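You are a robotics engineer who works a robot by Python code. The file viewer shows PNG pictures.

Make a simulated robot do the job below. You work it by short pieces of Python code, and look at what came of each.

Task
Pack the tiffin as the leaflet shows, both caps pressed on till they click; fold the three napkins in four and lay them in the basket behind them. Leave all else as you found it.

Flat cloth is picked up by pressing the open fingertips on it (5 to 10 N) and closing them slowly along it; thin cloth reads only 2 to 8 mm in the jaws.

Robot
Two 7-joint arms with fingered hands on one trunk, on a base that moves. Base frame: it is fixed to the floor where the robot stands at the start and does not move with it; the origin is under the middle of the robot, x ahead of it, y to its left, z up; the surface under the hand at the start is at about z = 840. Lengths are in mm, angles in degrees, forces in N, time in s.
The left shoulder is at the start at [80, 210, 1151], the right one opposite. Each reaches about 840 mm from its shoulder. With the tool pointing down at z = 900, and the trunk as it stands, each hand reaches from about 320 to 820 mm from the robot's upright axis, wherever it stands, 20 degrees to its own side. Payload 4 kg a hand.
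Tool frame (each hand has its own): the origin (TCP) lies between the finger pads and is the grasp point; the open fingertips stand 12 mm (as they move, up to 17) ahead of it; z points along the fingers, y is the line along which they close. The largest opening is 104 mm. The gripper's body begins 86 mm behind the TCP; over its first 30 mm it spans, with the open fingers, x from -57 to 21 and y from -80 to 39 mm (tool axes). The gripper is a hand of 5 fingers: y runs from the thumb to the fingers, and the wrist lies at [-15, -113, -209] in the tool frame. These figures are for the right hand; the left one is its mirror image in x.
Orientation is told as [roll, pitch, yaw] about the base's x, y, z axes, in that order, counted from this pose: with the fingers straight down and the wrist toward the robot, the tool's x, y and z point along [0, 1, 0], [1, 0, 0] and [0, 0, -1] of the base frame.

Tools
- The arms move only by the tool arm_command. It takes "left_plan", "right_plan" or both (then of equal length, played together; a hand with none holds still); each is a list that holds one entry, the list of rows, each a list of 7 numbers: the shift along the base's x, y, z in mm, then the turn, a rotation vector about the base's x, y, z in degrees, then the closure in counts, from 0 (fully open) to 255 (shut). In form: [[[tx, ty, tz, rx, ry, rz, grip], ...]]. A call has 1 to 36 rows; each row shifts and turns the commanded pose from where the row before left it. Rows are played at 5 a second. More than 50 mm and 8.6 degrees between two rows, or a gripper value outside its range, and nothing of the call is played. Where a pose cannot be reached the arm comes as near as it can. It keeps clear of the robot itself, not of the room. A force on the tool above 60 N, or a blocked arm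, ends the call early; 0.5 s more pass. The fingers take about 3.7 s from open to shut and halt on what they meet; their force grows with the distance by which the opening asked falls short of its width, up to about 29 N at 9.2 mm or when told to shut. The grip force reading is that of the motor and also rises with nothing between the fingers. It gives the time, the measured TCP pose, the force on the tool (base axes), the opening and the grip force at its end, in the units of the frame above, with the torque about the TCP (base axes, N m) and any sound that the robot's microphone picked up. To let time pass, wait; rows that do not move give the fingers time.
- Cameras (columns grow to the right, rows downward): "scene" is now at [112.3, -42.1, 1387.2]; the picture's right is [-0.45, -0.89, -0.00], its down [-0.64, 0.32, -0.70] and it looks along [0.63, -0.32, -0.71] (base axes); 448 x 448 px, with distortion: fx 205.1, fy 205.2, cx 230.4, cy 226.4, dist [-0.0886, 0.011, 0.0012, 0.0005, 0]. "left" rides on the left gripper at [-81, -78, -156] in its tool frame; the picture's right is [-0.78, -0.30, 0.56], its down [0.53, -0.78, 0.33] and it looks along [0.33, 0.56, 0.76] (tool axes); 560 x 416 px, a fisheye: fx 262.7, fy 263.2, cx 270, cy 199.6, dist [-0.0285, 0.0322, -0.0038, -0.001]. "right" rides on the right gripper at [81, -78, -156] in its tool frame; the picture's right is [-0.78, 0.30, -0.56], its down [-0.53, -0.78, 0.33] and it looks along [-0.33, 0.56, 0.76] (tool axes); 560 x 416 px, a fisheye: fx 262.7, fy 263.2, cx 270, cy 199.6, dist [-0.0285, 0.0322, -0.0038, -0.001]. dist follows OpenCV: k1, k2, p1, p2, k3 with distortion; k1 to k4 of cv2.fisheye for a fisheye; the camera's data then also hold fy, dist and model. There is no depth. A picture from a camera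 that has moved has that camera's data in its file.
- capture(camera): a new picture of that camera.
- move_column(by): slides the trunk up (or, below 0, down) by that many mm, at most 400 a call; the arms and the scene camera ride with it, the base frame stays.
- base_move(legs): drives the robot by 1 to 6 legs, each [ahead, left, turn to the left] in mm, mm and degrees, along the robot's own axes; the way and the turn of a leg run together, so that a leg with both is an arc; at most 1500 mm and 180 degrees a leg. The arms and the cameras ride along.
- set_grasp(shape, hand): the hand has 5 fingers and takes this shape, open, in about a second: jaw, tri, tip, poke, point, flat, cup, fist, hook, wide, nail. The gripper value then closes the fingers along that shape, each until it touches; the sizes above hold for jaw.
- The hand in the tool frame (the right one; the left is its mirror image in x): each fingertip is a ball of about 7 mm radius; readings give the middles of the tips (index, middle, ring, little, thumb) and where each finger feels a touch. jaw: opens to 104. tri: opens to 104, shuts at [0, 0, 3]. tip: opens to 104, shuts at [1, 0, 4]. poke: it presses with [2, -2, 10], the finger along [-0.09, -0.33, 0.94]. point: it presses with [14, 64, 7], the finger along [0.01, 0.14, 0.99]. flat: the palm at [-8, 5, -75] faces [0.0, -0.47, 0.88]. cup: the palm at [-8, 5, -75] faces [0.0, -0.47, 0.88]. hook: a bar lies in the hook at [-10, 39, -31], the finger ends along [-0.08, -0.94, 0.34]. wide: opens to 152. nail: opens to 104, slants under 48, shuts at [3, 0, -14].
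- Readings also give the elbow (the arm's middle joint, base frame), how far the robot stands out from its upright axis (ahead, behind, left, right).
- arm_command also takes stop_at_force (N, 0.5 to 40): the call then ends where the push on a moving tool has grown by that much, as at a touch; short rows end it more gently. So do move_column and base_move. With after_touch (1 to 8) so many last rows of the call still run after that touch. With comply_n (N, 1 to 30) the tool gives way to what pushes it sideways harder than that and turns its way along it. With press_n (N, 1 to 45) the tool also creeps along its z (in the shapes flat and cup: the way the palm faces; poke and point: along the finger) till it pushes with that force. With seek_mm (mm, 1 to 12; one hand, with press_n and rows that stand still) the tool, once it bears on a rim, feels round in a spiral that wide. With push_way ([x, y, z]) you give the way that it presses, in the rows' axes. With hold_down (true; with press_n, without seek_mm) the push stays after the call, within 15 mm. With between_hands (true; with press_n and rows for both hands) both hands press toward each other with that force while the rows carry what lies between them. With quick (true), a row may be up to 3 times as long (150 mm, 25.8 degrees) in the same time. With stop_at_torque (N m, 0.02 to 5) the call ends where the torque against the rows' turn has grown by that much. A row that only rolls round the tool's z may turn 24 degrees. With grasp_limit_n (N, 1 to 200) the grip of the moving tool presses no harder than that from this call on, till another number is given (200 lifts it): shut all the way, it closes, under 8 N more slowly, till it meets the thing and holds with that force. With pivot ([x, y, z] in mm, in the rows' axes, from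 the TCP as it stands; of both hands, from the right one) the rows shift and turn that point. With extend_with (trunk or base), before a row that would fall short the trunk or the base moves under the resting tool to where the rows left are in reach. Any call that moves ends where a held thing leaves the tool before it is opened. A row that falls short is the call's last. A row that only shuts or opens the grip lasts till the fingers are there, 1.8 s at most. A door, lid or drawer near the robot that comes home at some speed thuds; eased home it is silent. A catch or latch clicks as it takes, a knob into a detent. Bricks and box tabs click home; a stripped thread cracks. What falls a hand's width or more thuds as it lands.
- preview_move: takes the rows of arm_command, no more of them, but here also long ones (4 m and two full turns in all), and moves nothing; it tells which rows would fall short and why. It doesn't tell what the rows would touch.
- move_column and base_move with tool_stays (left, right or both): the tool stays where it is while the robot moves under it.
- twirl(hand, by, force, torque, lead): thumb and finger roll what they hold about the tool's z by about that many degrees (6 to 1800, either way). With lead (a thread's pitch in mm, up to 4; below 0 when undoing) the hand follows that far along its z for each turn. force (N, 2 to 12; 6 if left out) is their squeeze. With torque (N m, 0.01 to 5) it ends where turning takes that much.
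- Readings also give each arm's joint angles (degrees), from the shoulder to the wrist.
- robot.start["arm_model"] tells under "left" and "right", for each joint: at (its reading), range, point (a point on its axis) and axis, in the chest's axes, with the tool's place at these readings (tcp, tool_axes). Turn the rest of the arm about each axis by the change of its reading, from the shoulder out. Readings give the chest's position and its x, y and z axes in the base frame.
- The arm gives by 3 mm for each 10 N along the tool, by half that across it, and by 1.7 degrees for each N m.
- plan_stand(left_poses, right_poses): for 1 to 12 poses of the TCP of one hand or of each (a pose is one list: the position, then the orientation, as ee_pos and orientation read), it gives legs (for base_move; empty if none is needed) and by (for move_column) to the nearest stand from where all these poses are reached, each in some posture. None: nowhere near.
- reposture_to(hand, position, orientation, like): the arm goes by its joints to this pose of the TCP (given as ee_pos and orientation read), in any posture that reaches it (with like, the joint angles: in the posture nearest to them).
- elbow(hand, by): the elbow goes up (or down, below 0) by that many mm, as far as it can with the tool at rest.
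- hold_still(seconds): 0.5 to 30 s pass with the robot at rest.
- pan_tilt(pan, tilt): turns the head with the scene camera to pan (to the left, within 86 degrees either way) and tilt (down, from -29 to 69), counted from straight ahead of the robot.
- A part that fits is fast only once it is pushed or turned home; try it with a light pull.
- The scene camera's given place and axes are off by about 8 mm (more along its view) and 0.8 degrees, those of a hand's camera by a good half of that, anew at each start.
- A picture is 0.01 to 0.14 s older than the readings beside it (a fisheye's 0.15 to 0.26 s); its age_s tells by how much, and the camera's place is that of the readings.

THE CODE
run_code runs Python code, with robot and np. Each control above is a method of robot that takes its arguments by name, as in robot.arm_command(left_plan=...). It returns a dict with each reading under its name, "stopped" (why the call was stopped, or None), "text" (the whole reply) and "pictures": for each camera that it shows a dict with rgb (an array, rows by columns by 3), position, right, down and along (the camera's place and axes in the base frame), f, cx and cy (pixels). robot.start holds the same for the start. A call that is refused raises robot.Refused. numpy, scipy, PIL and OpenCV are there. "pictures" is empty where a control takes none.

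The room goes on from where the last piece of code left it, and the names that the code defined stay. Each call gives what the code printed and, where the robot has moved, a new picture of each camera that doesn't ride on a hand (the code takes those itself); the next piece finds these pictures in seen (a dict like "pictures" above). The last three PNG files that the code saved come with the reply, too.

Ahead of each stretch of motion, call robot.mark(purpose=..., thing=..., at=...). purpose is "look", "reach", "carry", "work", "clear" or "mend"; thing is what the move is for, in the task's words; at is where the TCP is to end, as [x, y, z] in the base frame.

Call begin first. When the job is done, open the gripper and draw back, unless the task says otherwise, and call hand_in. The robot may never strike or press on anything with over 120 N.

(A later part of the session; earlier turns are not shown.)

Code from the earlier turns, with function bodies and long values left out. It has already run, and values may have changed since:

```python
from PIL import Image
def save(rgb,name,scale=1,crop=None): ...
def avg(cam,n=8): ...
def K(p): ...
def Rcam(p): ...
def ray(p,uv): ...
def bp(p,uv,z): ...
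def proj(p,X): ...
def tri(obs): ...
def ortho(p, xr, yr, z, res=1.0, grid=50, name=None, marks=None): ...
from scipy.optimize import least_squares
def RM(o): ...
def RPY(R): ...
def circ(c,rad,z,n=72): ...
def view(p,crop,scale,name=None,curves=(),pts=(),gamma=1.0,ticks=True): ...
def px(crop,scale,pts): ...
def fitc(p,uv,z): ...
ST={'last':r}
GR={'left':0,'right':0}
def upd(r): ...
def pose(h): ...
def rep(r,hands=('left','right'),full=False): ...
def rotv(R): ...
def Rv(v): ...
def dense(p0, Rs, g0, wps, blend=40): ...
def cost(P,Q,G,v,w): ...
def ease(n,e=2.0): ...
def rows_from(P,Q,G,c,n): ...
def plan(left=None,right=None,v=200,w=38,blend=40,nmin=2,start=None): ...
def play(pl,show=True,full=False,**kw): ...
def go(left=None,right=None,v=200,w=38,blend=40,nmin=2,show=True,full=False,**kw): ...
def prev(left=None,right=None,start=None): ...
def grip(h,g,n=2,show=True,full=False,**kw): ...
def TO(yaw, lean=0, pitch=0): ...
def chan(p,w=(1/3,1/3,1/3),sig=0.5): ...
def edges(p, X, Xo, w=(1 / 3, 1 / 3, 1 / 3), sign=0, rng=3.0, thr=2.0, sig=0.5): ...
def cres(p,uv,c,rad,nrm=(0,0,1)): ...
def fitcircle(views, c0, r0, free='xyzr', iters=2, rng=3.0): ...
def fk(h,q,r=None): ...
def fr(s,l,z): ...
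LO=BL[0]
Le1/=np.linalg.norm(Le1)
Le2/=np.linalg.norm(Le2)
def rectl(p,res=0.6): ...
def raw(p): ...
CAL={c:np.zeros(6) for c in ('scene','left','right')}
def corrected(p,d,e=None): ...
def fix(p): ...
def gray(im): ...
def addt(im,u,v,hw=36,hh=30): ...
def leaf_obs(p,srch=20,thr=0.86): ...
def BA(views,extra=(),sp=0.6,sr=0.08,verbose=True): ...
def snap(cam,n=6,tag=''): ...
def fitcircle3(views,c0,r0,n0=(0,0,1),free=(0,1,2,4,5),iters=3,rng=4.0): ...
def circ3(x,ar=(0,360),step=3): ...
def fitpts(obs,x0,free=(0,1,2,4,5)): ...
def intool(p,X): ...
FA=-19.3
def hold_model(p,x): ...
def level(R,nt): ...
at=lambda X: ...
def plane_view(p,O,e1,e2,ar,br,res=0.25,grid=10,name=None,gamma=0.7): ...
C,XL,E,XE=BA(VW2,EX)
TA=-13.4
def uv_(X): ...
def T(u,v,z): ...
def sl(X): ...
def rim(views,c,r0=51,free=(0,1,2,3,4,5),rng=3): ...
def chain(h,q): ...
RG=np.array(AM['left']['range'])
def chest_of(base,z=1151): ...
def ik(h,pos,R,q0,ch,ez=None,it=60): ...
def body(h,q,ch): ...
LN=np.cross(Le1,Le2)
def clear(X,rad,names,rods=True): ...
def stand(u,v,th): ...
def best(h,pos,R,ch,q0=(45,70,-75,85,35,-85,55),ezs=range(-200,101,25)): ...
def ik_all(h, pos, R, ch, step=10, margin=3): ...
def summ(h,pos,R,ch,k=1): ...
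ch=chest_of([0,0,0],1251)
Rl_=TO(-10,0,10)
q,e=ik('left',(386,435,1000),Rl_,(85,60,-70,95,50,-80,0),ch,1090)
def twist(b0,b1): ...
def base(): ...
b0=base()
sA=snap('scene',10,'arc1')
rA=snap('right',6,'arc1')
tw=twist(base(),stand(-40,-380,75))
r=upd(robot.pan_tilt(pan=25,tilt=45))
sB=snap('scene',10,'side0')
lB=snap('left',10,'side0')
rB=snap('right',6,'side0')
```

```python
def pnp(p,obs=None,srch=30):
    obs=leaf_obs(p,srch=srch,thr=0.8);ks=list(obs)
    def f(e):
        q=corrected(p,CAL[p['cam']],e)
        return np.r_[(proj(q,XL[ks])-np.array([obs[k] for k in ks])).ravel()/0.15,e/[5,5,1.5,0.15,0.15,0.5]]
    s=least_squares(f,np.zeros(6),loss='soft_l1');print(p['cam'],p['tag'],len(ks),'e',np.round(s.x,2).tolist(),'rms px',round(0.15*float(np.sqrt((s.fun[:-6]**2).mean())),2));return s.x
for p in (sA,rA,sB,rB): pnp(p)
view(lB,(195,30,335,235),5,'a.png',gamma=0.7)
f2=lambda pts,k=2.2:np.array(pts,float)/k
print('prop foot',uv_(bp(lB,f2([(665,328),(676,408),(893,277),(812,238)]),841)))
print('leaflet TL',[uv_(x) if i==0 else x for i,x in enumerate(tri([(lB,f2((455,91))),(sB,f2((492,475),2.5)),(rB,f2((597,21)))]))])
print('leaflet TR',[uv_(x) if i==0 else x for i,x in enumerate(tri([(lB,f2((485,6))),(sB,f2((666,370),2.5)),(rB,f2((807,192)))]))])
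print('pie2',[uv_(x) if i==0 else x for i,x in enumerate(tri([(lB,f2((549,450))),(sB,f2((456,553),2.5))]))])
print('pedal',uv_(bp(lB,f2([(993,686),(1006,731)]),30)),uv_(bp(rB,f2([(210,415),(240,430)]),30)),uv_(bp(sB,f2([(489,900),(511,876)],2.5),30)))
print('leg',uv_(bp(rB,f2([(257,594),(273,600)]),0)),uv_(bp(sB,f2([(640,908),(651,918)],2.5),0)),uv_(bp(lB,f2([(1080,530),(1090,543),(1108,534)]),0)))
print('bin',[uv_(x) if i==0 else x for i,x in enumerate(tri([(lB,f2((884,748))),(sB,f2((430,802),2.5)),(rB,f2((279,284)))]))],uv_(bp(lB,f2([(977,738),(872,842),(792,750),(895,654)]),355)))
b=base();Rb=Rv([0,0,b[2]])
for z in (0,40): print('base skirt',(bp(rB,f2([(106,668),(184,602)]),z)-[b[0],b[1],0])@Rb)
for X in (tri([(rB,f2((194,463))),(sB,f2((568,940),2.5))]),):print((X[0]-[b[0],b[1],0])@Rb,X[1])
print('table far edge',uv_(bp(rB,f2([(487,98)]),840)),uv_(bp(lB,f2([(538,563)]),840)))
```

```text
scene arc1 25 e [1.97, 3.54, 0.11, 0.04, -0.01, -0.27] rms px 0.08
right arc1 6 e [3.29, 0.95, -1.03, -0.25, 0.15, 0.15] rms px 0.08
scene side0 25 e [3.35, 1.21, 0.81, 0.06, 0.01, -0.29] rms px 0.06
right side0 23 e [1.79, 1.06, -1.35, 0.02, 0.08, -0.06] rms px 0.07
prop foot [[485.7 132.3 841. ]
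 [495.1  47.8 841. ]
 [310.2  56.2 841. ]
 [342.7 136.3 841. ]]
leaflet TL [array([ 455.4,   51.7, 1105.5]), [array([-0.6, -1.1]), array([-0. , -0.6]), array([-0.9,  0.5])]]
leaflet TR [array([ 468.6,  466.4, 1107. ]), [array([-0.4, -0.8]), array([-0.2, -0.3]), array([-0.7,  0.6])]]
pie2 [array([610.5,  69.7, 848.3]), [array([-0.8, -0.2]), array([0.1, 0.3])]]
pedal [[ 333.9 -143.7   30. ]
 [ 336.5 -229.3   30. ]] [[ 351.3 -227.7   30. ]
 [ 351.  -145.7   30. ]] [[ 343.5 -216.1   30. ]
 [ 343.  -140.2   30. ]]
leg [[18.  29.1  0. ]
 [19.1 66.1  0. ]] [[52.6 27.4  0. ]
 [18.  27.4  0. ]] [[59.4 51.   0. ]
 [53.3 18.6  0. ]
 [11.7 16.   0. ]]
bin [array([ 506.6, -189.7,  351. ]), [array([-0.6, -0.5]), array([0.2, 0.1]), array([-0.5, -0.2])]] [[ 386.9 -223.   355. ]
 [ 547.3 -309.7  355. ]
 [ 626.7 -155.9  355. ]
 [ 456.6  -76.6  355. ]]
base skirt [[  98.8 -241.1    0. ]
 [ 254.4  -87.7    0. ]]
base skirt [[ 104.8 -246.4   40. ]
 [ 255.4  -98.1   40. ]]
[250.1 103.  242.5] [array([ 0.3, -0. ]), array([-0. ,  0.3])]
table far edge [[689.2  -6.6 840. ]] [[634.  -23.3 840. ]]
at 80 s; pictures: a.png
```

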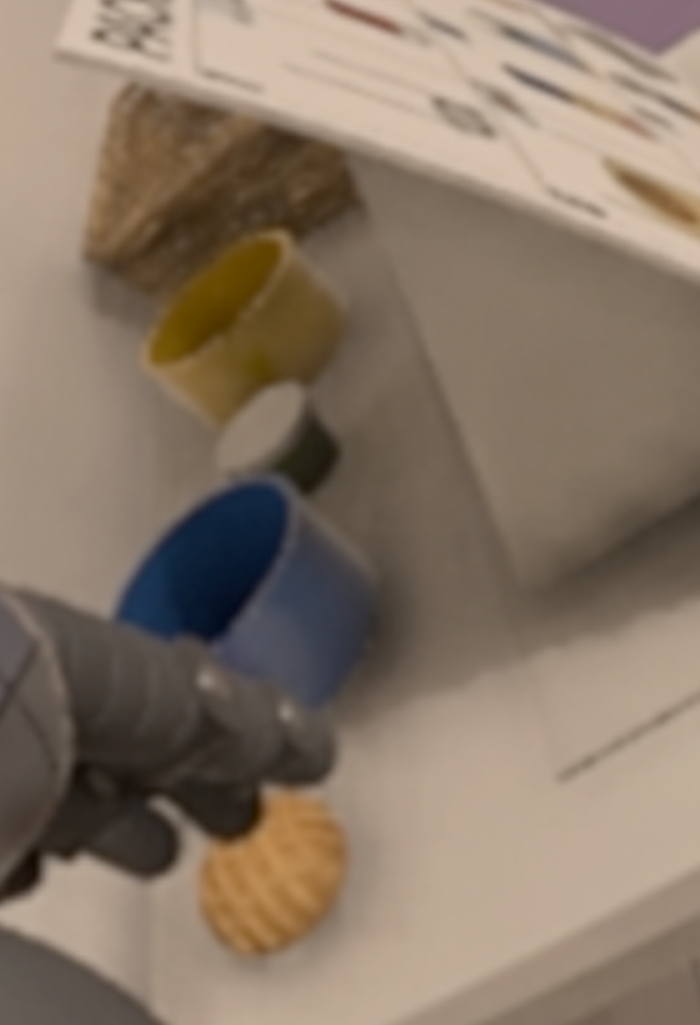

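```python
cr=(195,30)
yel=fitc(lB,px(cr,5,[(141,358),(165,305),(215,258),(275,229),(293,245),(275,290),(225,345),(175,375)]),900);print('yellow',uv_(yel[0]),yel[1:])
blu=fitc(lB,px(cr,5,[(113,620),(150,545),(215,490),(270,476),(298,505),(280,570),(235,630)]),900);print('blue',uv_(blu[0]),blu[1:])
for z in (870,880):
    pot=fitc(lB,px(cr,5,[(217,462),(235,420),(290,381),(308,400),(295,435),(250,472)]),z);print('pot',z,uv_(pot[0]),pot[1:])
print('basket',uv_(bp(lB,px(cr,5,[(365,203),(150,300)]),840)))
print('wall/table line',uv_(bp(lB,px(cr,5,[(152,900),(150,1000)]),840)))
print('skirting',uv_(bp(lB,f2([(862,914),(783,590)]),0)),uv_(bp(rB,f2([(0,197),(215,308)]),0)))
print('left edge',uv_(bp(lB,f2([(538,563),(700,483),(900,375),(1185,190)]),840)))
def basecl(u,v,th,ap=262):
    # clearance of the octagon to leg, pedal, bin
    a=np.radians(th+np.arange(8)*45);N=np.c_[np.cos(a),np.sin(a)]
    d=lambda P:np.min([np.max(N@(np.array(p)-[u,v]))-ap for p in P])
    ang=np.linspace(0,6.28,40)
    return round(d([(15,20),(55,20),(35,20)])),round(d([(340,v_) for v_ in np.linspace(-230,-140,10)])),round(d(np.c_[506+127*np.cos(ang),-189+127*np.sin(ang)]))
for th in (80,90,100,110):
    for u in (40,60,80):
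        print(th,u,[(v,basecl(u,v,th)) for v in (-265,-285,-310)])
```

```text
yellow [586.1 411.9] (np.float64(56.161436141219916), np.float64(2.0508406807602078))
blue [596.3 182.2] (np.float64(50.82778979641353), np.float64(0.9973813597957495))
pot 870 [581.7 312.6] (np.float64(30.150689142566357), np.float64(1.2801607005080557))
pot 880 [574.4 292.6] (np.float64(29.039328228179063), np.float64(1.2329737005698853))
basket [[513.1 552.8 840. ]
 [698.1 659.2 840. ]]
wall/table line [[678.1  97.9 840. ]
 [679.3  50.1 840. ]]
skirting [[ 666.3 -482.5    0. ]
 [ 674.6  213.1    0. ]] [[  654.8 -1189.      0. ]
 [  666.9  -378.8     0. ]]
left edge [[634.  -23.3 840. ]
 [492.4 -20.5 840. ]
 [344.4 -17.8 840. ]
 [ 79.8  -5.2 840. ]]
80 40 [(-265, (14, 22, 61)), (-285, (34, 22, 64)), (-310, (59, 30, 69))]
80 60 [(-265, (11, 4, 41)), (-285, (31, 4, 44)), (-310, (55, 13, 50))]
80 80 [(-265, (9, -16, 21)), (-285, (27, -16, 25)), (-310, (52, -3, 32))]
90 40 [(-265, (23, 38, 77)), (-285, (43, 38, 77)), (-310, (68, 38, 77))]
90 60 [(-265, (23, 18, 57)), (-285, (43, 18, 57)), (-310, (68, 18, 57))]
90 80 [(-265, (23, -2, 37)), (-285, (43, -2, 37)), (-310, (68, -2, 37))]
100 40 [(-265, (16, 40, 83)), (-285, (36, 43, 87)), (-310, (60, 47, 91))]
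100 60 [(-265, (20, 20, 64)), (-285, (39, 23, 67)), (-310, (64, 28, 72))]
100 80 [(-265, (23, 0, 44)), (-285, (43, 4, 47)), (-310, (67, 8, 52))]
110 40 [(-265, (3, 32, 75)), (-285, (21, 39, 82)), (-310, (43, 47, 90))]
110 60 [(-265, (8, 13, 56)), (-285, (26, 20, 63)), (-310, (50, 28, 72))]
110 80 [(-265, (14, -6, 37)), (-285, (33, 1, 44)), (-310, (57, 10, 53))]
at 80 s; pictures: none, as the robot has not moved
```

```python
def hitv(p,uv,v):
    d=ray(p,uv);o=np.array(p['position']);a=uv_(o);b=uv_(o+d*100);t=(v-a[1])/(b[1]-a[1]);return a+(b-a)*t
print('prop edge',hitv(lB,f2((587,143)),134),hitv(lB,f2((625,235)),134))
Yc=(1,1,-2)
yl=fitcircle([(lB,(0,0,1),1,(0,360))],[*T(588,410,0)[:2],900],52,'xyr',rng=3,iters=4);print(uv_(yl[:3]))
view(lB,(210,65,280,135),12,'a.png',curves=[circ(yl,yl[3],yl[2]),circ(yl,50,846)],gamma=0.7)
def clear(X,rad,names,rods=True):
    d=X-LO;a=d@Le1;b=d@Le2;n=d@LN;U=uv_(X)
    dl=np.sqrt((a-np.clip(a,-5,420))**2+(b-np.clip(b,-10,300))**2+(n-np.clip(n,-6,0))**2)-rad
    # prop: back face from (488,840) to (435,1075), v 132..395
    A=np.array([488,840.]);B=np.array([435,1075.]);t=np.clip((U[:,[0,2]]-A)@(B-A)/((B-A)@(B-A)),0,1)
    dp=np.sqrt(((U[:,[0,2]]-A-t[:,None]*(B-A))**2).sum(1)+(U[:,1]-np.clip(U[:,1],130,400))**2)-rad
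    dl=np.minimum(dl,dp)
    dw=679-U[:,0]-rad
    out={'leaf':(round(dl.min()),names[dl.argmin()]),'wall':(round(dw.min()),names[dw.argmin()])}
    arm=np.array([n_ in('upper','elbow','fore') for n_ in names]);out['arm']=round(dl[arm].min())
    dt=np.sqrt(np.minimum(U[arm,1],0)**2+np.minimum(U[arm,0],0)**2+np.maximum(U[arm,2]-840,0)**2)-rad[arm];out['table']=round(dt.min())
    dr=np.min([np.sqrt(((X[:,:2]-fr(0,l,0)[:2])**2).sum(1)+np.maximum(X[:,2]-1048,0)**2) for l in (-60.4,60.4)],0)-rad-3
    out['rod']=(round(dr.min()),names[dr.argmin()])
    return out
def swivel(h,q):
    pts=chain(h,q)[2];a=pts[5]-pts[1];a/=np.linalg.norm(a);o=pts[3]-pts[1];o-=a*(o@a)
    out=np.cross([0,0,1],a)*(1 if h=='left' else -1);out/=np.linalg.norm(out);up=np.cross(a,out)*(1 if h=='left' else -1)
    return np.degrees(np.arctan2(o@up,o@out))
def at_swivel(h,pos,R,ch,sw=-25):
    sols=ik_all(h,pos,R,ch)
    if not sols: return None
    q=min(sols,key=lambda q:abs(swivel(h,q)-sw))
    return round(swivel(h,q)),np.round(q).tolist(),clear(*body(h,q,ch)),np.round(uv_(ch[0]+ch[1]@chain(h,q)[2][3])).tolist()
for st in ((60,-268,90),(62,-270,100),(120,-400,90),(55,-285,110)):
    print(st,basecl(*st))
    for z in (1130,1200):
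        for pit in (12,20):
            print('  ',z,pit,at_swivel('left',T(577,420,875),TO(TA-90,0,pit),chest_of(stand(*st),z)))
```

```text
prop edge [ 438.6  134.  1009.7] [461.  134.  934.5]
circle [951.01, -434.99, 900.0, 45.15] n [120] mad 1.21
[586.4 414.3 900. ]
(60, -268, 90) (26, 18, 57)
   1130 12 (-23, [52.0, 76.0, -70.0, 36.0, 86.0, -44.0, -28.0], {'leaf': (16, 'cam'), 'wall': (22, 'wrist'), 'arm': 51, 'table': 136, 'rod': (203, 'upper')}, [512.0, -24.0, 1050.0])
   1130 20 (-28, [57.0, 70.0, -67.0, 43.0, 85.0, -37.0, -31.0], {'leaf': (12, 'cam'), 'wall': (23, 'wrist'), 'arm': 67, 'table': 114, 'rod': (211, 'upper')}, [516.0, -49.0, 1021.0])
   1200 12 (-22, [49.0, 71.0, -72.0, 28.0, 93.0, -38.0, -38.0], {'leaf': (16, 'cam'), 'wall': (25, 'wrist'), 'arm': 21, 'table': 171, 'rod': (211, 'upper')}, [496.0, -17.0, 1094.0])
   1200 20 (-27, [54.0, 65.0, -69.0, 35.0, 95.0, -31.0, -44.0], {'leaf': (12, 'cam'), 'wall': (26, 'wrist'), 'arm': 44, 'table': 148, 'rod': (217, 'upper')}, [500.0, -42.0, 1069.0])
(62, -270, 100) (25, 19, 63)
   1130 12 (-23, [70.0, 74.0, -72.0, 44.0, 86.0, -45.0, -27.0], {'leaf': (16, 'cam'), 'wall': (22, 'wrist'), 'arm': 48, 'table': 130, 'rod': (182, 'upper')}, [514.0, -25.0, 1043.0])
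   1130 20 (-27, [74.0, 69.0, -69.0, 50.0, 86.0, -38.0, -30.0], {'leaf': (12, 'cam'), 'wall': (23, 'wrist'), 'arm': 66, 'table': 108, 'rod': (187, 'upper')}, [514.0, -48.0, 1016.0])
   1200 12 (-27, [67.0, 67.0, -69.0, 37.0, 86.0, -40.0, -35.0], {'leaf': (16, 'cam'), 'wall': (24, 'wrist'), 'arm': 27, 'table': 164, 'rod': (192, 'upper')}, [496.0, -19.0, 1077.0])
   1200 20 (-25, [72.0, 65.0, -73.0, 43.0, 96.0, -31.0, -42.0], {'leaf': (12, 'cam'), 'wall': (26, 'wrist'), 'arm': 47, 'table': 148, 'rod': (201, 'upper')}, [502.0, -43.0, 1066.0])
(120, -400, 90) (158, 14, 33)
   1130 12 None
   1130 20 None
   1200 12 None
   1200 20 None
(55, -285, 110) (25, 25, 68)
   1130 12 (-24, [82.0, 75.0, -71.0, 41.0, 90.0, -47.0, -33.0], {'leaf': (16, 'cam'), 'wall': (24, 'wrist'), 'arm': 31, 'table': 130, 'rod': (157, 'upper')}, [489.0, -17.0, 1044.0])
   1130 20 (-22, [87.0, 72.0, -74.0, 47.0, 97.0, -38.0, -38.0], {'leaf': (12, 'cam'), 'wall': (25, 'wrist'), 'arm': 55, 'table': 121, 'rod': (164, 'upper')}, [495.0, -43.0, 1031.0])
   1200 12 (-28, [79.0, 68.0, -67.0, 34.0, 90.0, -42.0, -43.0], {'leaf': (5, 'elbow'), 'wall': (26, 'wrist'), 'arm': 5, 'table': 166, 'rod': (167, 'upper')}, [471.0, -9.0, 1080.0])
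   1200 20 (-26, [83.0, 65.0, -71.0, 39.0, 101.0, -35.0, -50.0], {'leaf': (12, 'cam'), 'wall': (28, 'wrist'), 'arm': 25, 'table': 148, 'rod': (175, 'upper')}, [475.0, -33.0, 1066.0])
at 80 s; pictures: a.png
```

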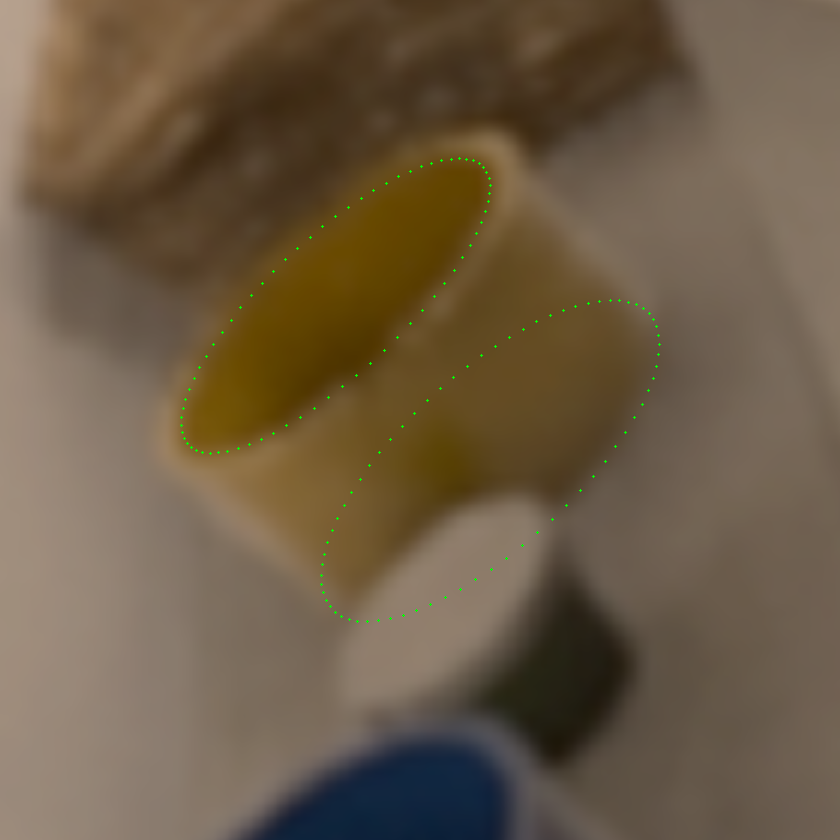

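```python
def clear(X,rad,names,rods=True):
    d=X-LO;a=d@Le1;b=d@Le2;n=d@LN;U=uv_(X)
    dl=np.sqrt((a-np.clip(a,-5,420))**2+(b-np.clip(b,-10,300))**2+(n-np.clip(n,-6,0))**2)-rad
    A=np.array([490,840.]);B=np.array([425,1055.]);t=np.clip((U[:,[0,2]]-A)@(B-A)/((B-A)@(B-A)),0,1)
    dp=np.sqrt(((U[:,[0,2]]-A-t[:,None]*(B-A))**2).sum(1)+(U[:,1]-np.clip(U[:,1],130,400))**2)-rad
    dl=np.minimum(dl,dp);dw=679-U[:,0]-rad
    out={'leaf':(round(dl.min()),names[dl.argmin()]),'wall':(round(dw.min()),names[dw.argmin()])}
    arm=np.array([n_ in('upper','elbow','fore') for n_ in names]);out['arm']=round(dl[arm].min())
    dt=np.sqrt(np.minimum(U[arm,1],0)**2+np.minimum(U[arm,0],0)**2+np.maximum(U[arm,2]-840,0)**2)-rad[arm];out['table']=round(dt.min())
    dr=np.min([np.sqrt(((X[:,:2]-fr(0,l,0)[:2])**2).sum(1)+np.maximum(X[:,2]-1048,0)**2) for l in (-60.4,60.4)],0)-rad-3
    out['rod']=(round(dr.min()),names[dr.argmin()])
    return out
print('leaflet top in model',uv_(LO+300*Le2),uv_(LO+300*Le2+416*Le1),LN)
STD=(58,-270,90)
for z in (1170,):
  ch=chest_of(stand(*STD),z)
  for v,zz in ((-40,950),(10,950),(60,950),(150,950),(250,950),(350,950),(420,945)):
    print(z,v,at_swivel('left',T(586,v,zz),TO(TA-90,0,14),ch))
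  print(at_swivel('left',T(572,415,876),TO(TA-92,0,12),ch))
  for u,v,zz,yaw in ((560,-40,960,80),(480,-60,980,65),(380,-60,990,45),(250,-60,1000,20),(120,20,1000,6),(110,160,990,6),(220,150,945,6)):
    for zt in (1170,1270):
        print(zt,u,v,at_swivel('left',T(u,v,zz),TO(TA-yaw,0,12),chest_of(stand(*STD),zt)))
```

```text
leaflet top in model [ 446.4   46.2 1115.6] [ 469.6  461.5 1108.1] [-0.9  0.1  0.5]
1170 -40 (-82, [105.0, 31.0, -16.0, 105.0, 68.0, -112.0, -50.0], {'leaf': (150, 'palm'), 'wall': (19, 'wrist'), 'arm': 204, 'table': 161, 'rod': (248, 'upper')}, [402.0, -230.0, 903.0])
1170 10 (-75, [105.0, 33.0, -28.0, 104.0, 67.0, -102.0, -44.0], {'leaf': (125, 'fing'), 'wall': (17, 'wrist'), 'arm': 194, 'table': 169, 'rod': (250, 'upper')}, [411.0, -236.0, 909.0])
1170 60 (-67, [105.0, 38.0, -39.0, 102.0, 68.0, -91.0, -38.0], {'leaf': (89, 'cam'), 'wall': (16, 'wrist'), 'arm': 161, 'table': 183, 'rod': (253, 'upper')}, [432.0, -245.0, 923.0])
1170 150 (-42, [103.0, 56.0, -64.0, 94.0, 75.0, -67.0, -25.0], {'leaf': (27, 'cam'), 'wall': (13, 'wrist'), 'arm': 114, 'table': 213, 'rod': (250, 'cam')}, [502.0, -262.0, 993.0])
1170 250 (-28, [88.0, 68.0, -71.0, 80.0, 78.0, -54.0, -18.0], {'leaf': (20, 'cam'), 'wall': (12, 'wrist'), 'arm': 93, 'table': 208, 'rod': (246, 'cam')}, [545.0, -196.0, 1050.0])
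1170 350 (-22, [69.0, 75.0, -73.0, 58.0, 83.0, -47.0, -20.0], {'leaf': (15, 'cam'), 'wall': (12, 'wrist'), 'arm': 75, 'table': 193, 'rod': (244, 'upper')}, [546.0, -104.0, 1087.0])
1170 420 (-25, [53.0, 78.0, -68.0, 35.0, 87.0, -46.0, -29.0], {'leaf': (13, 'cam'), 'wall': (14, 'wrist'), 'arm': 35, 'table': 186, 'rod': (216, 'upper')}, [514.0, -28.0, 1099.0])
(-23, [51.0, 73.0, -71.0, 32.0, 91.0, -41.0, -36.0], {'leaf': (26, 'cam'), 'wall': (23, 'wrist'), 'arm': 36, 'table': 161, 'rod': (209, 'upper')}, [503.0, -26.0, 1074.0])
1170 560 -40 (-83, [105.0, 27.0, -16.0, 117.0, 62.0, -112.0, -39.0], {'leaf': (125, 'palm'), 'wall': (56, 'fing'), 'arm': 196, 'table': 153, 'rod': (246, 'upper')}, [381.0, -224.0, 893.0])
1270 560 -40 (-87, [105.0, 10.0, -15.0, 111.0, 52.0, -102.0, -59.0], {'leaf': (125, 'palm'), 'wall': (56, 'fing'), 'arm': 175, 'table': 168, 'rod': (220, 'elbow')}, [300.0, -202.0, 971.0])
1170 480 -60 None
1270 480 -60 (-22, [-2.0, -60.0, 62.0, 135.0, 63.0, -47.0, -17.0], {'leaf': (86, 'palm'), 'wall': (125, 'fing'), 'arm': 207, 'table': 337, 'rod': (232, 'cam')}, [260.0, -453.0, 1126.0])
1170 380 -60 None
1270 380 -60 None
1170 250 -60 None
1270 250 -60 (-129, [22.0, -36.0, -74.0, 135.0, -94.0, -113.0, 73.0], {'leaf': (93, 'fing'), 'wall': (348, 'fing'), 'arm': 278, 'table': 311, 'rod': (128, 'fing')}, [219.0, -363.0, 1030.0])
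1170 120 20 (-145, [-104.0, 65.0, 65.0, 101.0, -122.0, -113.0, 73.0], {'leaf': (169, 'fing'), 'wall': (359, 'upper'), 'arm': 243, 'table': 259, 'rod': (60, 'fing')}, [13.0, -271.0, 1037.0])
1270 120 20 None
1170 110 160 (40, [-13.0, 113.0, -123.0, 77.0, 107.0, -113.0, 160.0], {'leaf': (179, 'fing'), 'wall': (359, 'upper'), 'arm': 201, 'table': 289, 'rod': (45, 'fing')}, [225.0, 78.0, 1300.0])
1270 110 160 (25, [-11.0, 94.0, -117.0, 74.0, 90.0, -113.0, 166.0], {'leaf': (179, 'fing'), 'wall': (359, 'upper'), 'arm': 214, 'table': 289, 'rod': (45, 'fing')}, [229.0, 107.0, 1300.0])
1170 220 150 (27, [10.0, 105.0, -114.0, 96.0, 90.0, -113.0, 164.0], {'leaf': (61, 'fing'), 'wall': (278, 'elbow'), 'arm': 102, 'table': 241, 'rod': (1, 'palm')}, [339.0, 91.0, 1254.0])
1270 220 150 (14, [10.0, 84.0, -115.0, 90.0, 73.0, -113.0, 167.0], {'leaf': (61, 'fing'), 'wall': (276, 'elbow'), 'arm': 97, 'table': 241, 'rod': (1, 'palm')}, [341.0, 102.0, 1250.0])
at 80 s; pictures: none, as the robot has not moved
```

```python
def rel(ahead,left,z,b=None):
    b=base() if b is None else b
    return np.array([b[0],b[1],0])+Rv([0,0,b[2]])@[ahead,left,z]
robot.mark(purpose="reach",thing="yellow tin behind the leaflet",at=T(565,60,950).tolist())
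r=upd(robot.move_column(by=-80))
r=upd(robot.set_grasp(shape='wide',hand='left'));GR['left']=0
r=go(left=[(rel(330,505,955),TO(base()[2],0,14),30)],full=True)
print(r['stands out'],swivel('left',r['left_joint angles']))
tw=twist(base(),stand(*STD));print(tw)
r=upd(robot.base_move(legs=[tw.tolist()]));rep(r,['left'],True)
def state(h='left'):
    r=ST['last'];b=base();ch=(np.array(r['chest position']),np.array(r['chest axes']).T);q=r[h+'_joint angles']
    print('stand',uv_(b[:2]),round(TA-b[2],1),'tcp',uv_(pose(h)[0]),'elbow',uv_(r[h+'_elbow']),'sw',round(swivel(h,q)),clear(*body(h,q,ch)),'out',r['stands out'])
state()
lC=snap('left',10,'side1');sC=snap('scene',6,'side1');rC=snap('right',6,'side1')
view(lC,(0,0,560,416),2.2,'a.png',gamma=0.8)
view(rC,(0,0,560,416),2.2,'c.png',gamma=0.8);
```

```text
> left joints allow a turn about the tool's z of: [160.0, -90.0]
left pos [1038.7, 180.5, 955.0] ori [0.1, -14.0, -87.5] F [1.8, -0.3, 0.2] T [0.04, 0.19, -0.17] gap 141.0 gf 18.0
   tips [[-6.3, 74.2, -8.3], [10.8, 76.4, -6.7], [28.0, 73.5, -8.7], [43.8, 70.3, -30.9], [-0.2, -75.9, -9.1]] 
    q [94.0, 31.8, -25.1, 106.4, 61.0, -99.0, -38.8] elbow [871.0, 443.0, 908.0]
t 83.8 base [518.7, 486.1, -87.3] chest [516.6, 485.5, 1172.2]
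[460.0, 270.0, 570.0, 550.0] -77.13529384697244
[125.7  89.3 -16.1]
left pos [1012.7, -82.3, 955.2] ori [0.2, -14.0, -103.5] F [2.6, -0.5, 0.9] T [0.15, 0.2, -0.3] gap 133.6 gf 0.0
   tips [[-5.8, 73.6, -6.4], [10.6, 74.3, -5.6], [28.0, 73.5, -8.7], [43.5, 71.4, -30.1], [-0.9, -74.4, -6.8]] 
    q [94.1, 31.8, -25.1, 106.5, 61.0, -99.0, -38.8] elbow [924.0, 216.0, 908.0]
t 85.9 base [593.0, 356.3, -103.2] chest [594.9, 354.8, 1172.2]
stand [  54.7 -272.5] 89.8 tcp [564.6  56.9 955.2] elbow [ 409.2 -212.7  908. ] sw -77 {'leaf': (87, 'cam'), 'wall': (35, 'wrist'), 'arm': 150, 'table': 148, 'rod': (251, 'upper')} out [460.0, 270.0, 570.0, 550.0]
at 86 s; pictures: scene, a.png, c.png
```

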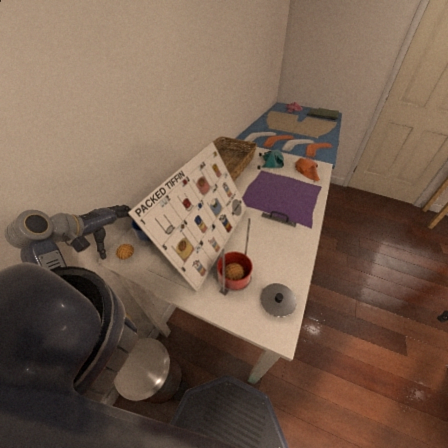

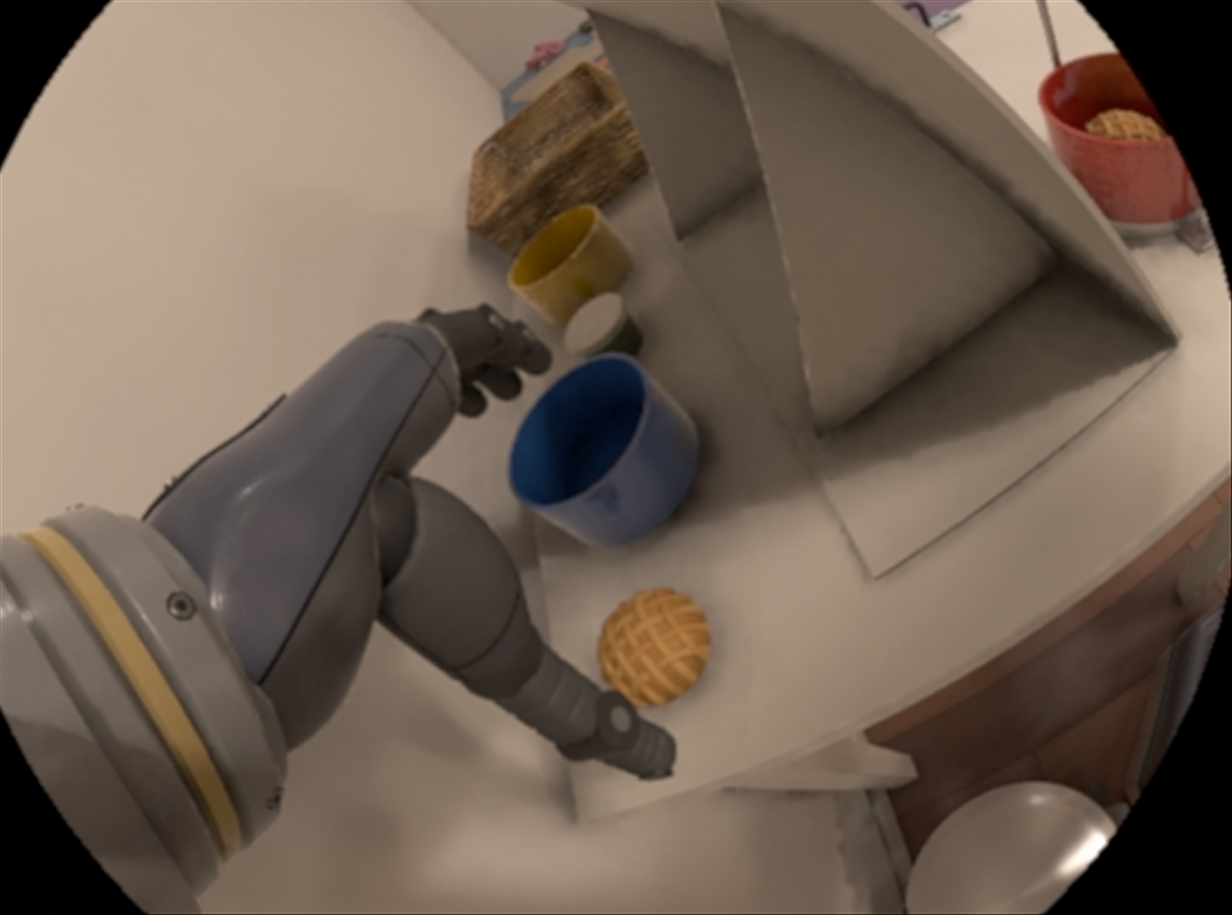

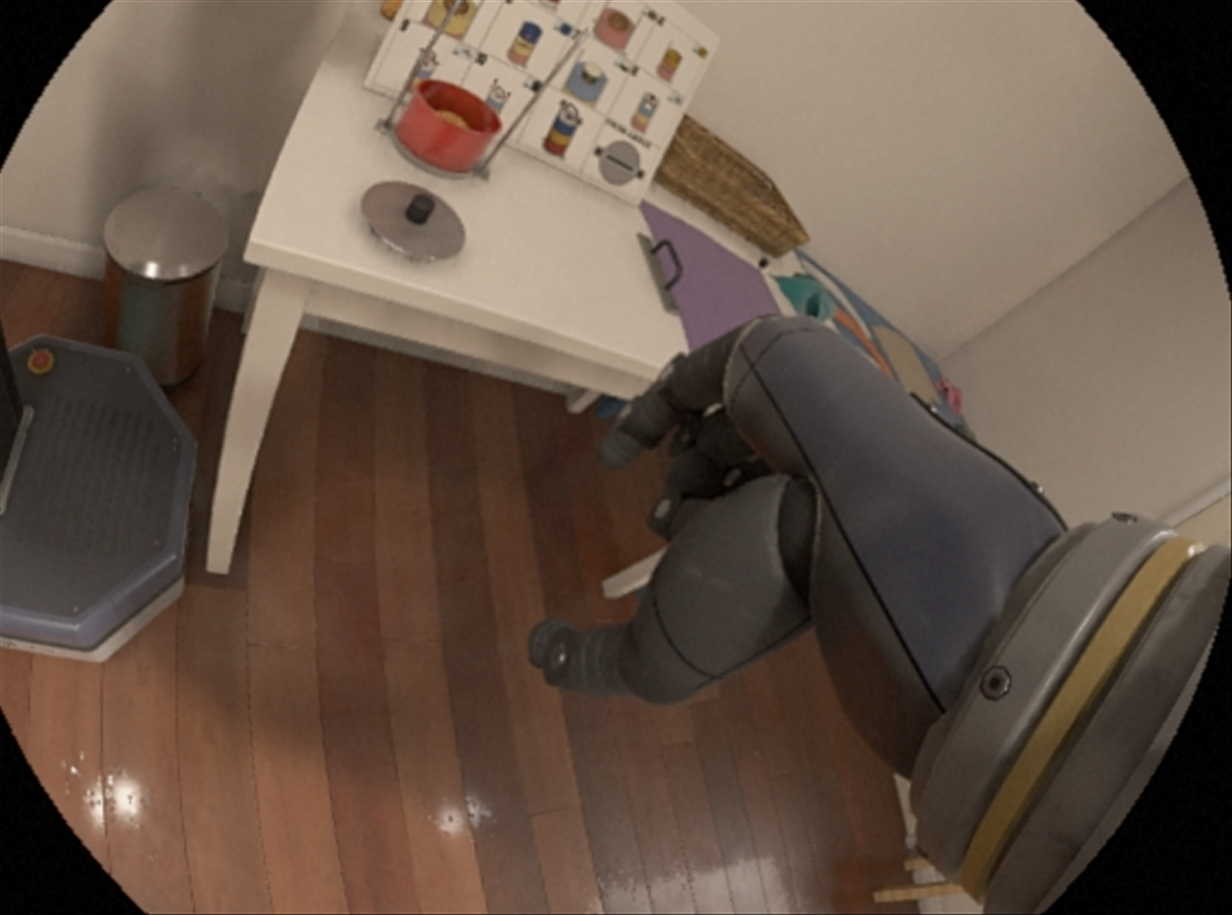

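```python
for p in (sC,rC): pnp(p)
print('fin feet',uv_(bp(lC,f2([(819,432),(680,240),(875,577)]),842)))
print('fin1 edge',hitv(lC,f2((715,6)),134),hitv(lC,f2((775,235)),134))
print('wall line',uv_(bp(lC,f2([(578,822),(545,590),(531,520)]),840)))
blu=fitc(lC,f2([(508,468),(525,410),(565,370),(610,354),(640,368),(648,410),(620,470),(560,510),(525,505)]),900);print('blue',uv_(blu[0]),blu[1:])
yel=fitc(lC,f2([(508,282),(522,248),(555,215),(590,203),(601,215),(585,250),(550,279),(520,291)]),900);print('yellow',uv_(yel[0]),yel[1:])
print('pot',[uv_(x) if i==0 else x for i,x in enumerate(tri([(lC,f2((595,323))),(lB,px(cr,5,(262,427)))]))])
print('pie',[uv_(x) if i==0 else x for i,x in enumerate(tri([(lC,f2((654,647))),(lB,f2((549,450)))]))])
view(lC,(215,80,330,260),6,'a.png',curves=[circ(blu[0],blu[1],900),circ(yel[0],yel[1],900)],gamma=0.7);
prev(left=[(T(580,160,952),TO(TA-90,0,14)),(T(580,300,950),),(T(575,412,940),),(T(572,412,876),TO(TA-92,0,12))]);
```

```text
scene side1 25 e [4.05, -0.85, 2.63, 0.18, 0.0, -0.25] rms px 0.07
right side1 15 e [1.36, -0.3, -0.79, 0.16, 0.03, -0.03] rms px 0.04
fin feet [[485.4 133.5 842. ]
 [493.9 388.5 842. ]
 [495.1  45.6 842. ]]
fin1 edge [ 427.5  134.  1046.8] [455.3 134.  959.2]
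wall line [[678.1 -11.2 840. ]
 [679.2 138.7 840. ]
 [684.6 200.4 840. ]]
blue [599.2 182.8] (np.float64(52.64744466105732), np.float64(1.4621544567578622))
yellow [585.5 417.3] (np.float64(56.25750734864253), np.float64(2.5731689959799713))
pot [array([580.2, 308.2, 872.5]), [array([-0. , -0.3]), array([0. , 0.2])]]
pie [array([603.4,  60.7, 855.7]), [array([ 0.3, -0.3]), array([-0.2,  0.1])]]
every row is in reach
left fingertips at the last pose, as now bent (base frame): [[913.0, -497.0, 898.0], [930.0, -502.0, 896.0], [946.0, -505.0, 900.0], [964.0, -503.0, 920.0], [958.0, -358.0, 867.0]]
at 86 s; pictures: scene, a.png
```

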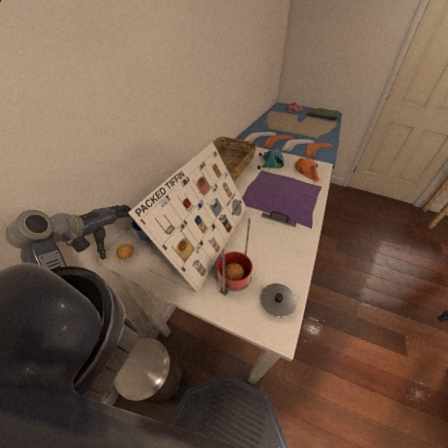

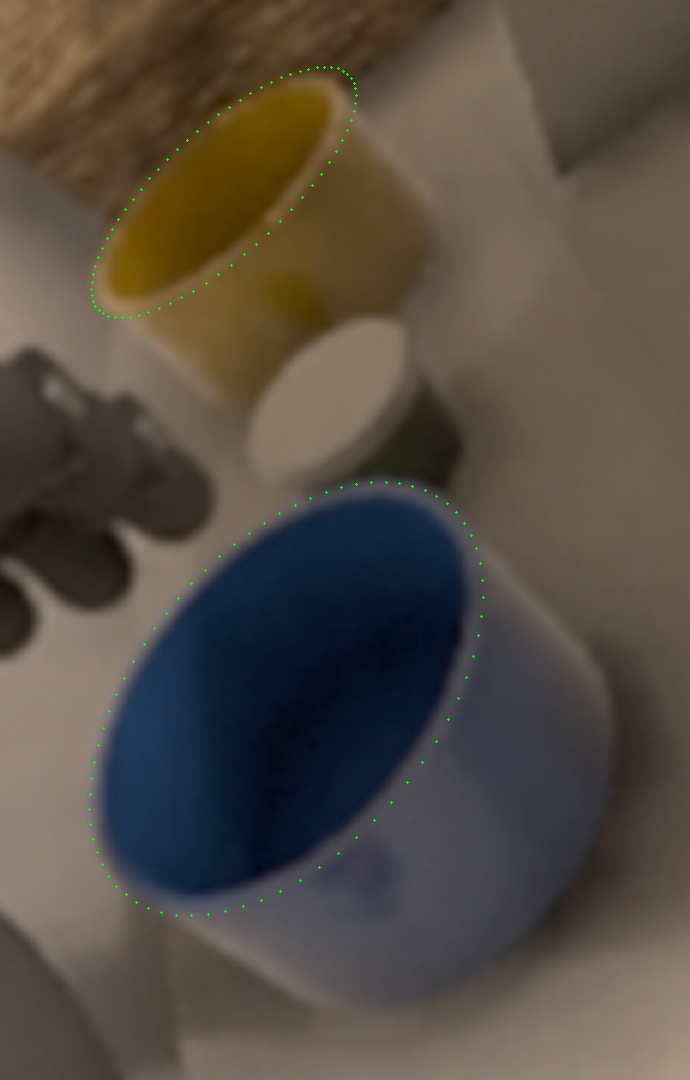

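```python
Ry=TO(TA-90,0,12)
r=go(left=[(T(577,120,940),Ry),(T(578,250,938),)],v=130,full=True);state()
lD=snap('left',8,'corridor')
view(lD,(0,0,560,416),2.2,'a.png',gamma=0.7);
```

```text
> left joints allow a turn about the tool's z of: [90.0, -190.0]
left pos [980.9, -273.6, 937.5] ori [0.0, -12.1, -103.6] F [2.8, 0.2, 1.7] T [0.19, 0.37, -0.18] gap 133.6 gf 0.0
   tips [[-5.8, 73.6, -6.4], [10.6, 74.3, -5.6], [28.0, 73.5, -8.7], [43.5, 71.4, -30.1], [-0.9, -74.4, -6.8]] 
    q [67.6, 47.4, -30.9, 79.0, 50.6, -76.4, -29.0] elbow [958.0, 117.0, 956.0]
t 88.4 base [593.1, 356.3, -103.2] chest [595.0, 354.1, 1171.7]
stand [  54.8 -272.5] 89.8 tcp [578.  250.4 937.5] elbow [ 465.2 -124.3  956. ] sw -68 {'leaf': (19, 'cam'), 'wall': (20, 'wrist'), 'arm': 70, 'table': 99, 'rod': (231, 'upper')} out [610.0, 270.0, 580.0, 550.0]
at 88 s; pictures: scene, a.png
```

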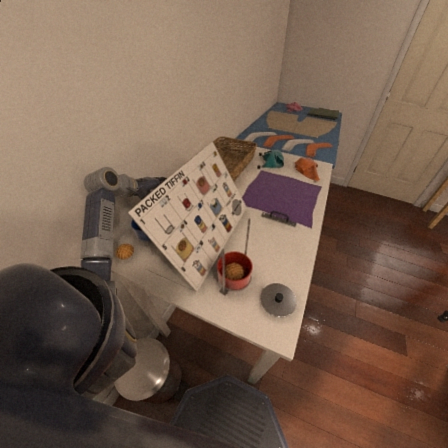

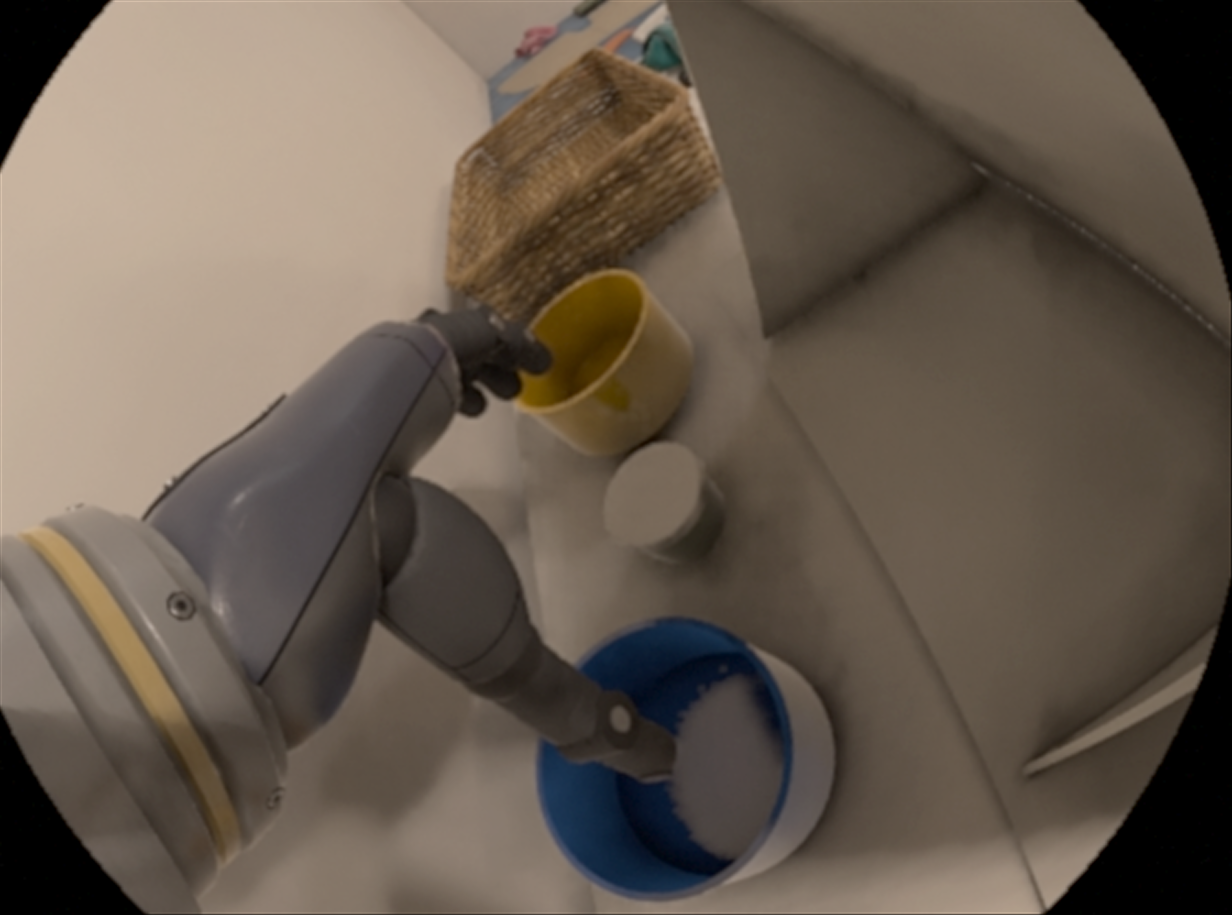

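```python
u_y=f2([(522,330),(560,291),(600,270),(630,271),(645,295),(638,340),(600,385),(555,409),(525,412)])
yel=fitpts([(lD,u_y),(lC,f2([(508,282),(522,248),(555,215),(590,203),(601,215),(585,250),(550,279),(520,291)]))],[*T(586,417,900),51.5,0,0],(0,1,2,3));print(uv_(yel[:3]))
u_b=f2([(537,780),(545,725),(590,655),(670,618),(740,635),(785,700),(792,790),(750,860),(660,897),(580,870)])
blu=fitpts([(lD,u_b),(lC,f2([(508,468),(525,410),(565,370),(610,354),(640,368),(648,410),(620,470),(560,510),(525,505)]))],[*T(599,182,900),51.5,0,0],(0,1,2,3));print(uv_(blu[:3]))
u_p=f2([(602,510),(618,468),(665,441),(698,455),(705,485),(680,530),(635,547)])
pot=fitpts([(lD,u_p),(lC,px((215,80),6,[(247,440),(290,360),(375,316),(408,345),(380,410),(310,467),(265,480)]))],[*T(580,308,874),29,0,0],(0,1,2,3));print(uv_(pot[:3]))
view(lD,(220,110,350,270),6,'a.png',curves=[circ3(yel),circ3(pot),circ(pot,24,840)],gamma=0.6);
r=upd(robot.elbow(hand='left',by=125));rep(r,['left'],True);state()
```

```text
pts circle [950.81, -438.19, 899.9, 54.96] tilt [0.0, 0.0] rms 2.47
[586.9 417.4 899.9]
pts circle [1015.62, -211.42, 900.71, 51.66] tilt [0.0, 0.0] rms 1.62
[597.4 181.8 900.7]
pts circle [969.31, -323.94, 879.06, 27.91] tilt [0.0, 0.0] rms 0.86
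[578.4 302.  879.1]
left pos [980.5, -273.1, 937.8] ori [0.0, -12.3, -103.6] F [1.9, 1.0, 2.0] T [0.14, 0.13, -0.11] gap 133.6 gf 0.2
   tips [[-5.8, 73.6, -6.4], [10.6, 74.3, -5.6], [28.0, 73.5, -8.7], [43.5, 71.4, -30.1], [-0.9, -74.4, -6.8]] 
    q [9.4, 72.8, 79.8, 79.1, -21.8, -91.4, -82.8] elbow [743.0, -53.0, 1079.0]
t 91.2 base [593.1, 356.3, -103.2] chest [594.3, 353.7, 1171.4]
stand [  54.8 -272.5] 89.8 tcp [577.5 250.  937.8] elbow [ 295.5   90.9 1079. ] sw -161 {'leaf': (-33, 'fore'), 'wall': (36, 'wrist'), 'arm': -33, 'table': 164, 'rod': (16, 'elbow')} out [610.0, 270.0, 580.0, 550.0]
at 91 s; pictures: scene, a.png
```

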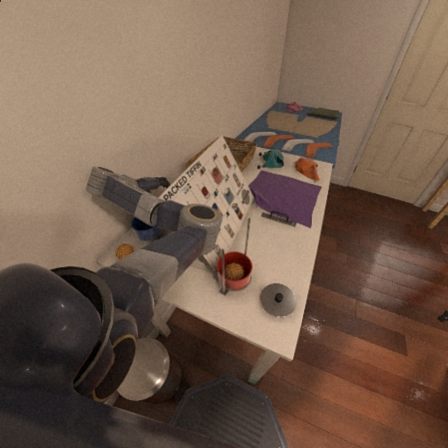

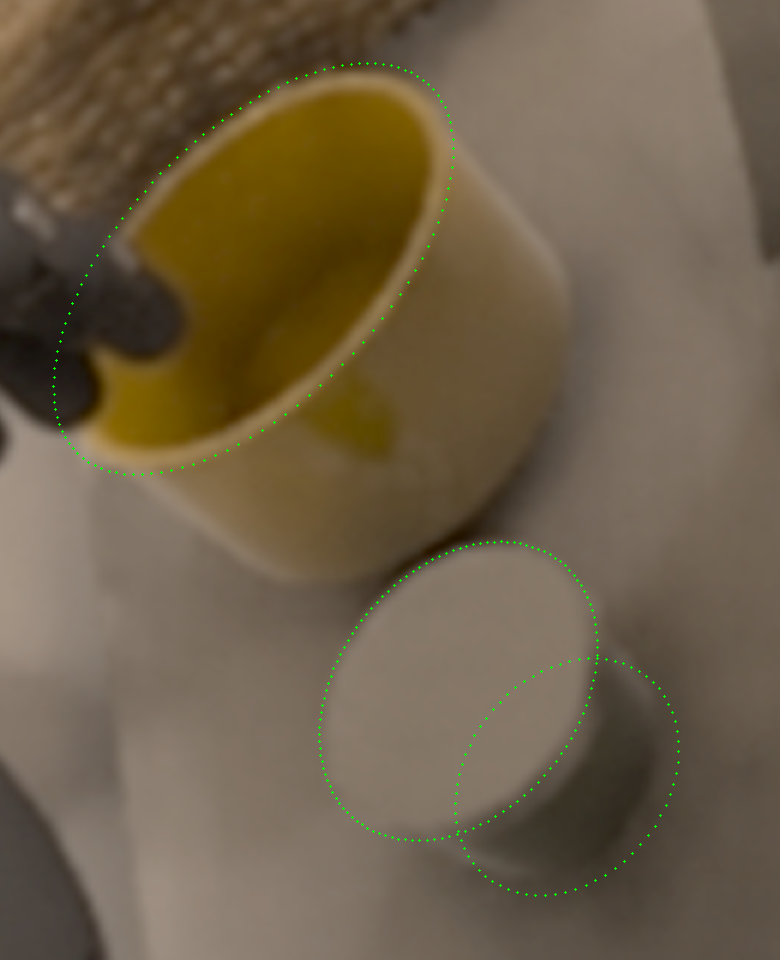

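```python
sE=snap('scene',10,'after elbow');rE=snap('right',10,'after elbow');lE=snap('left',8,'after elbow')
a=view(sC,(80,120,340,340),2.9,gamma=0.8);b=view(sE,(80,120,340,340),2.9,gamma=0.8)
Image.fromarray(np.hstack([a,b])).save('a.png')
a=view(rC,(130,0,380,150),4.2,gamma=0.8);b=view(rE,(130,0,380,150),4.2,gamma=0.8)
Image.fromarray(np.vstack([a,b])).save('b.png')
view(lE,(0,0,560,416),2.2,'c.png',gamma=0.7);
print(r['text'])
```

```text
time_s: 91.2
left_ee_pos: [980.5, -273.1, 937.8]
left_orientation: [0.0, -12.3, -103.6]
left_contact_force: [1.9, 1.0, 2.0]
left_torque: [0.14, 0.13, -0.11]
left_finger_gap: 133.6
left_gripper_force: 0.2
left_shape: wide
left_fingertips: [[-5.8, 73.6, -6.4], [10.6, 74.3, -5.6], [28.0, 73.5, -8.7], [43.5, 71.4, -30.1], [-0.9, -74.4, -6.8]]
left_joint angles: [9.4, 72.8, 79.8, 79.1, -21.8, -91.4, -82.8]
left_elbow: [743.0, -53.0, 1079.0]
right_ee_pos: [172.6, 45.4, 1009.4]
right_orientation: [0.5, -12.0, -38.4]
right_contact_force: [0.5, -0.4, 0.7]
right_torque: [0.16, 0.15, -0.15]
right_finger_gap: 59.6
right_gripper_force: 0.0
right_shape: tip
right_fingertips: [[0.2, 37.2, 4.4], [-9.3, -3.8, -47.0], [-25.4, -7.7, -56.3], [-35.6, -7.9, -61.6], [0.0, -36.7, 2.9]]
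right_joint angles: [85.5, 66.7, -60.9, 92.9, 110.6, -94.6, -56.2]
right_elbow: [107.0, 385.0, 1044.0]
trunk travel left (down, up): [-547.0, 293.0]
robot x, y, heading: [593.1, 356.3, -103.2]
stands out: [610.0, 270.0, 580.0, 550.0]
chest position: [594.3, 353.7, 1171.4]
chest axes: [[-0.2284, -0.9736, -0.0023], [0.9736, -0.2284, 0.0005], [-0.001, -0.0021, 1.0]]
head pan, tilt: [25.1, 45.0]
at 91 s; pictures: a.png, b.png, c.png
```

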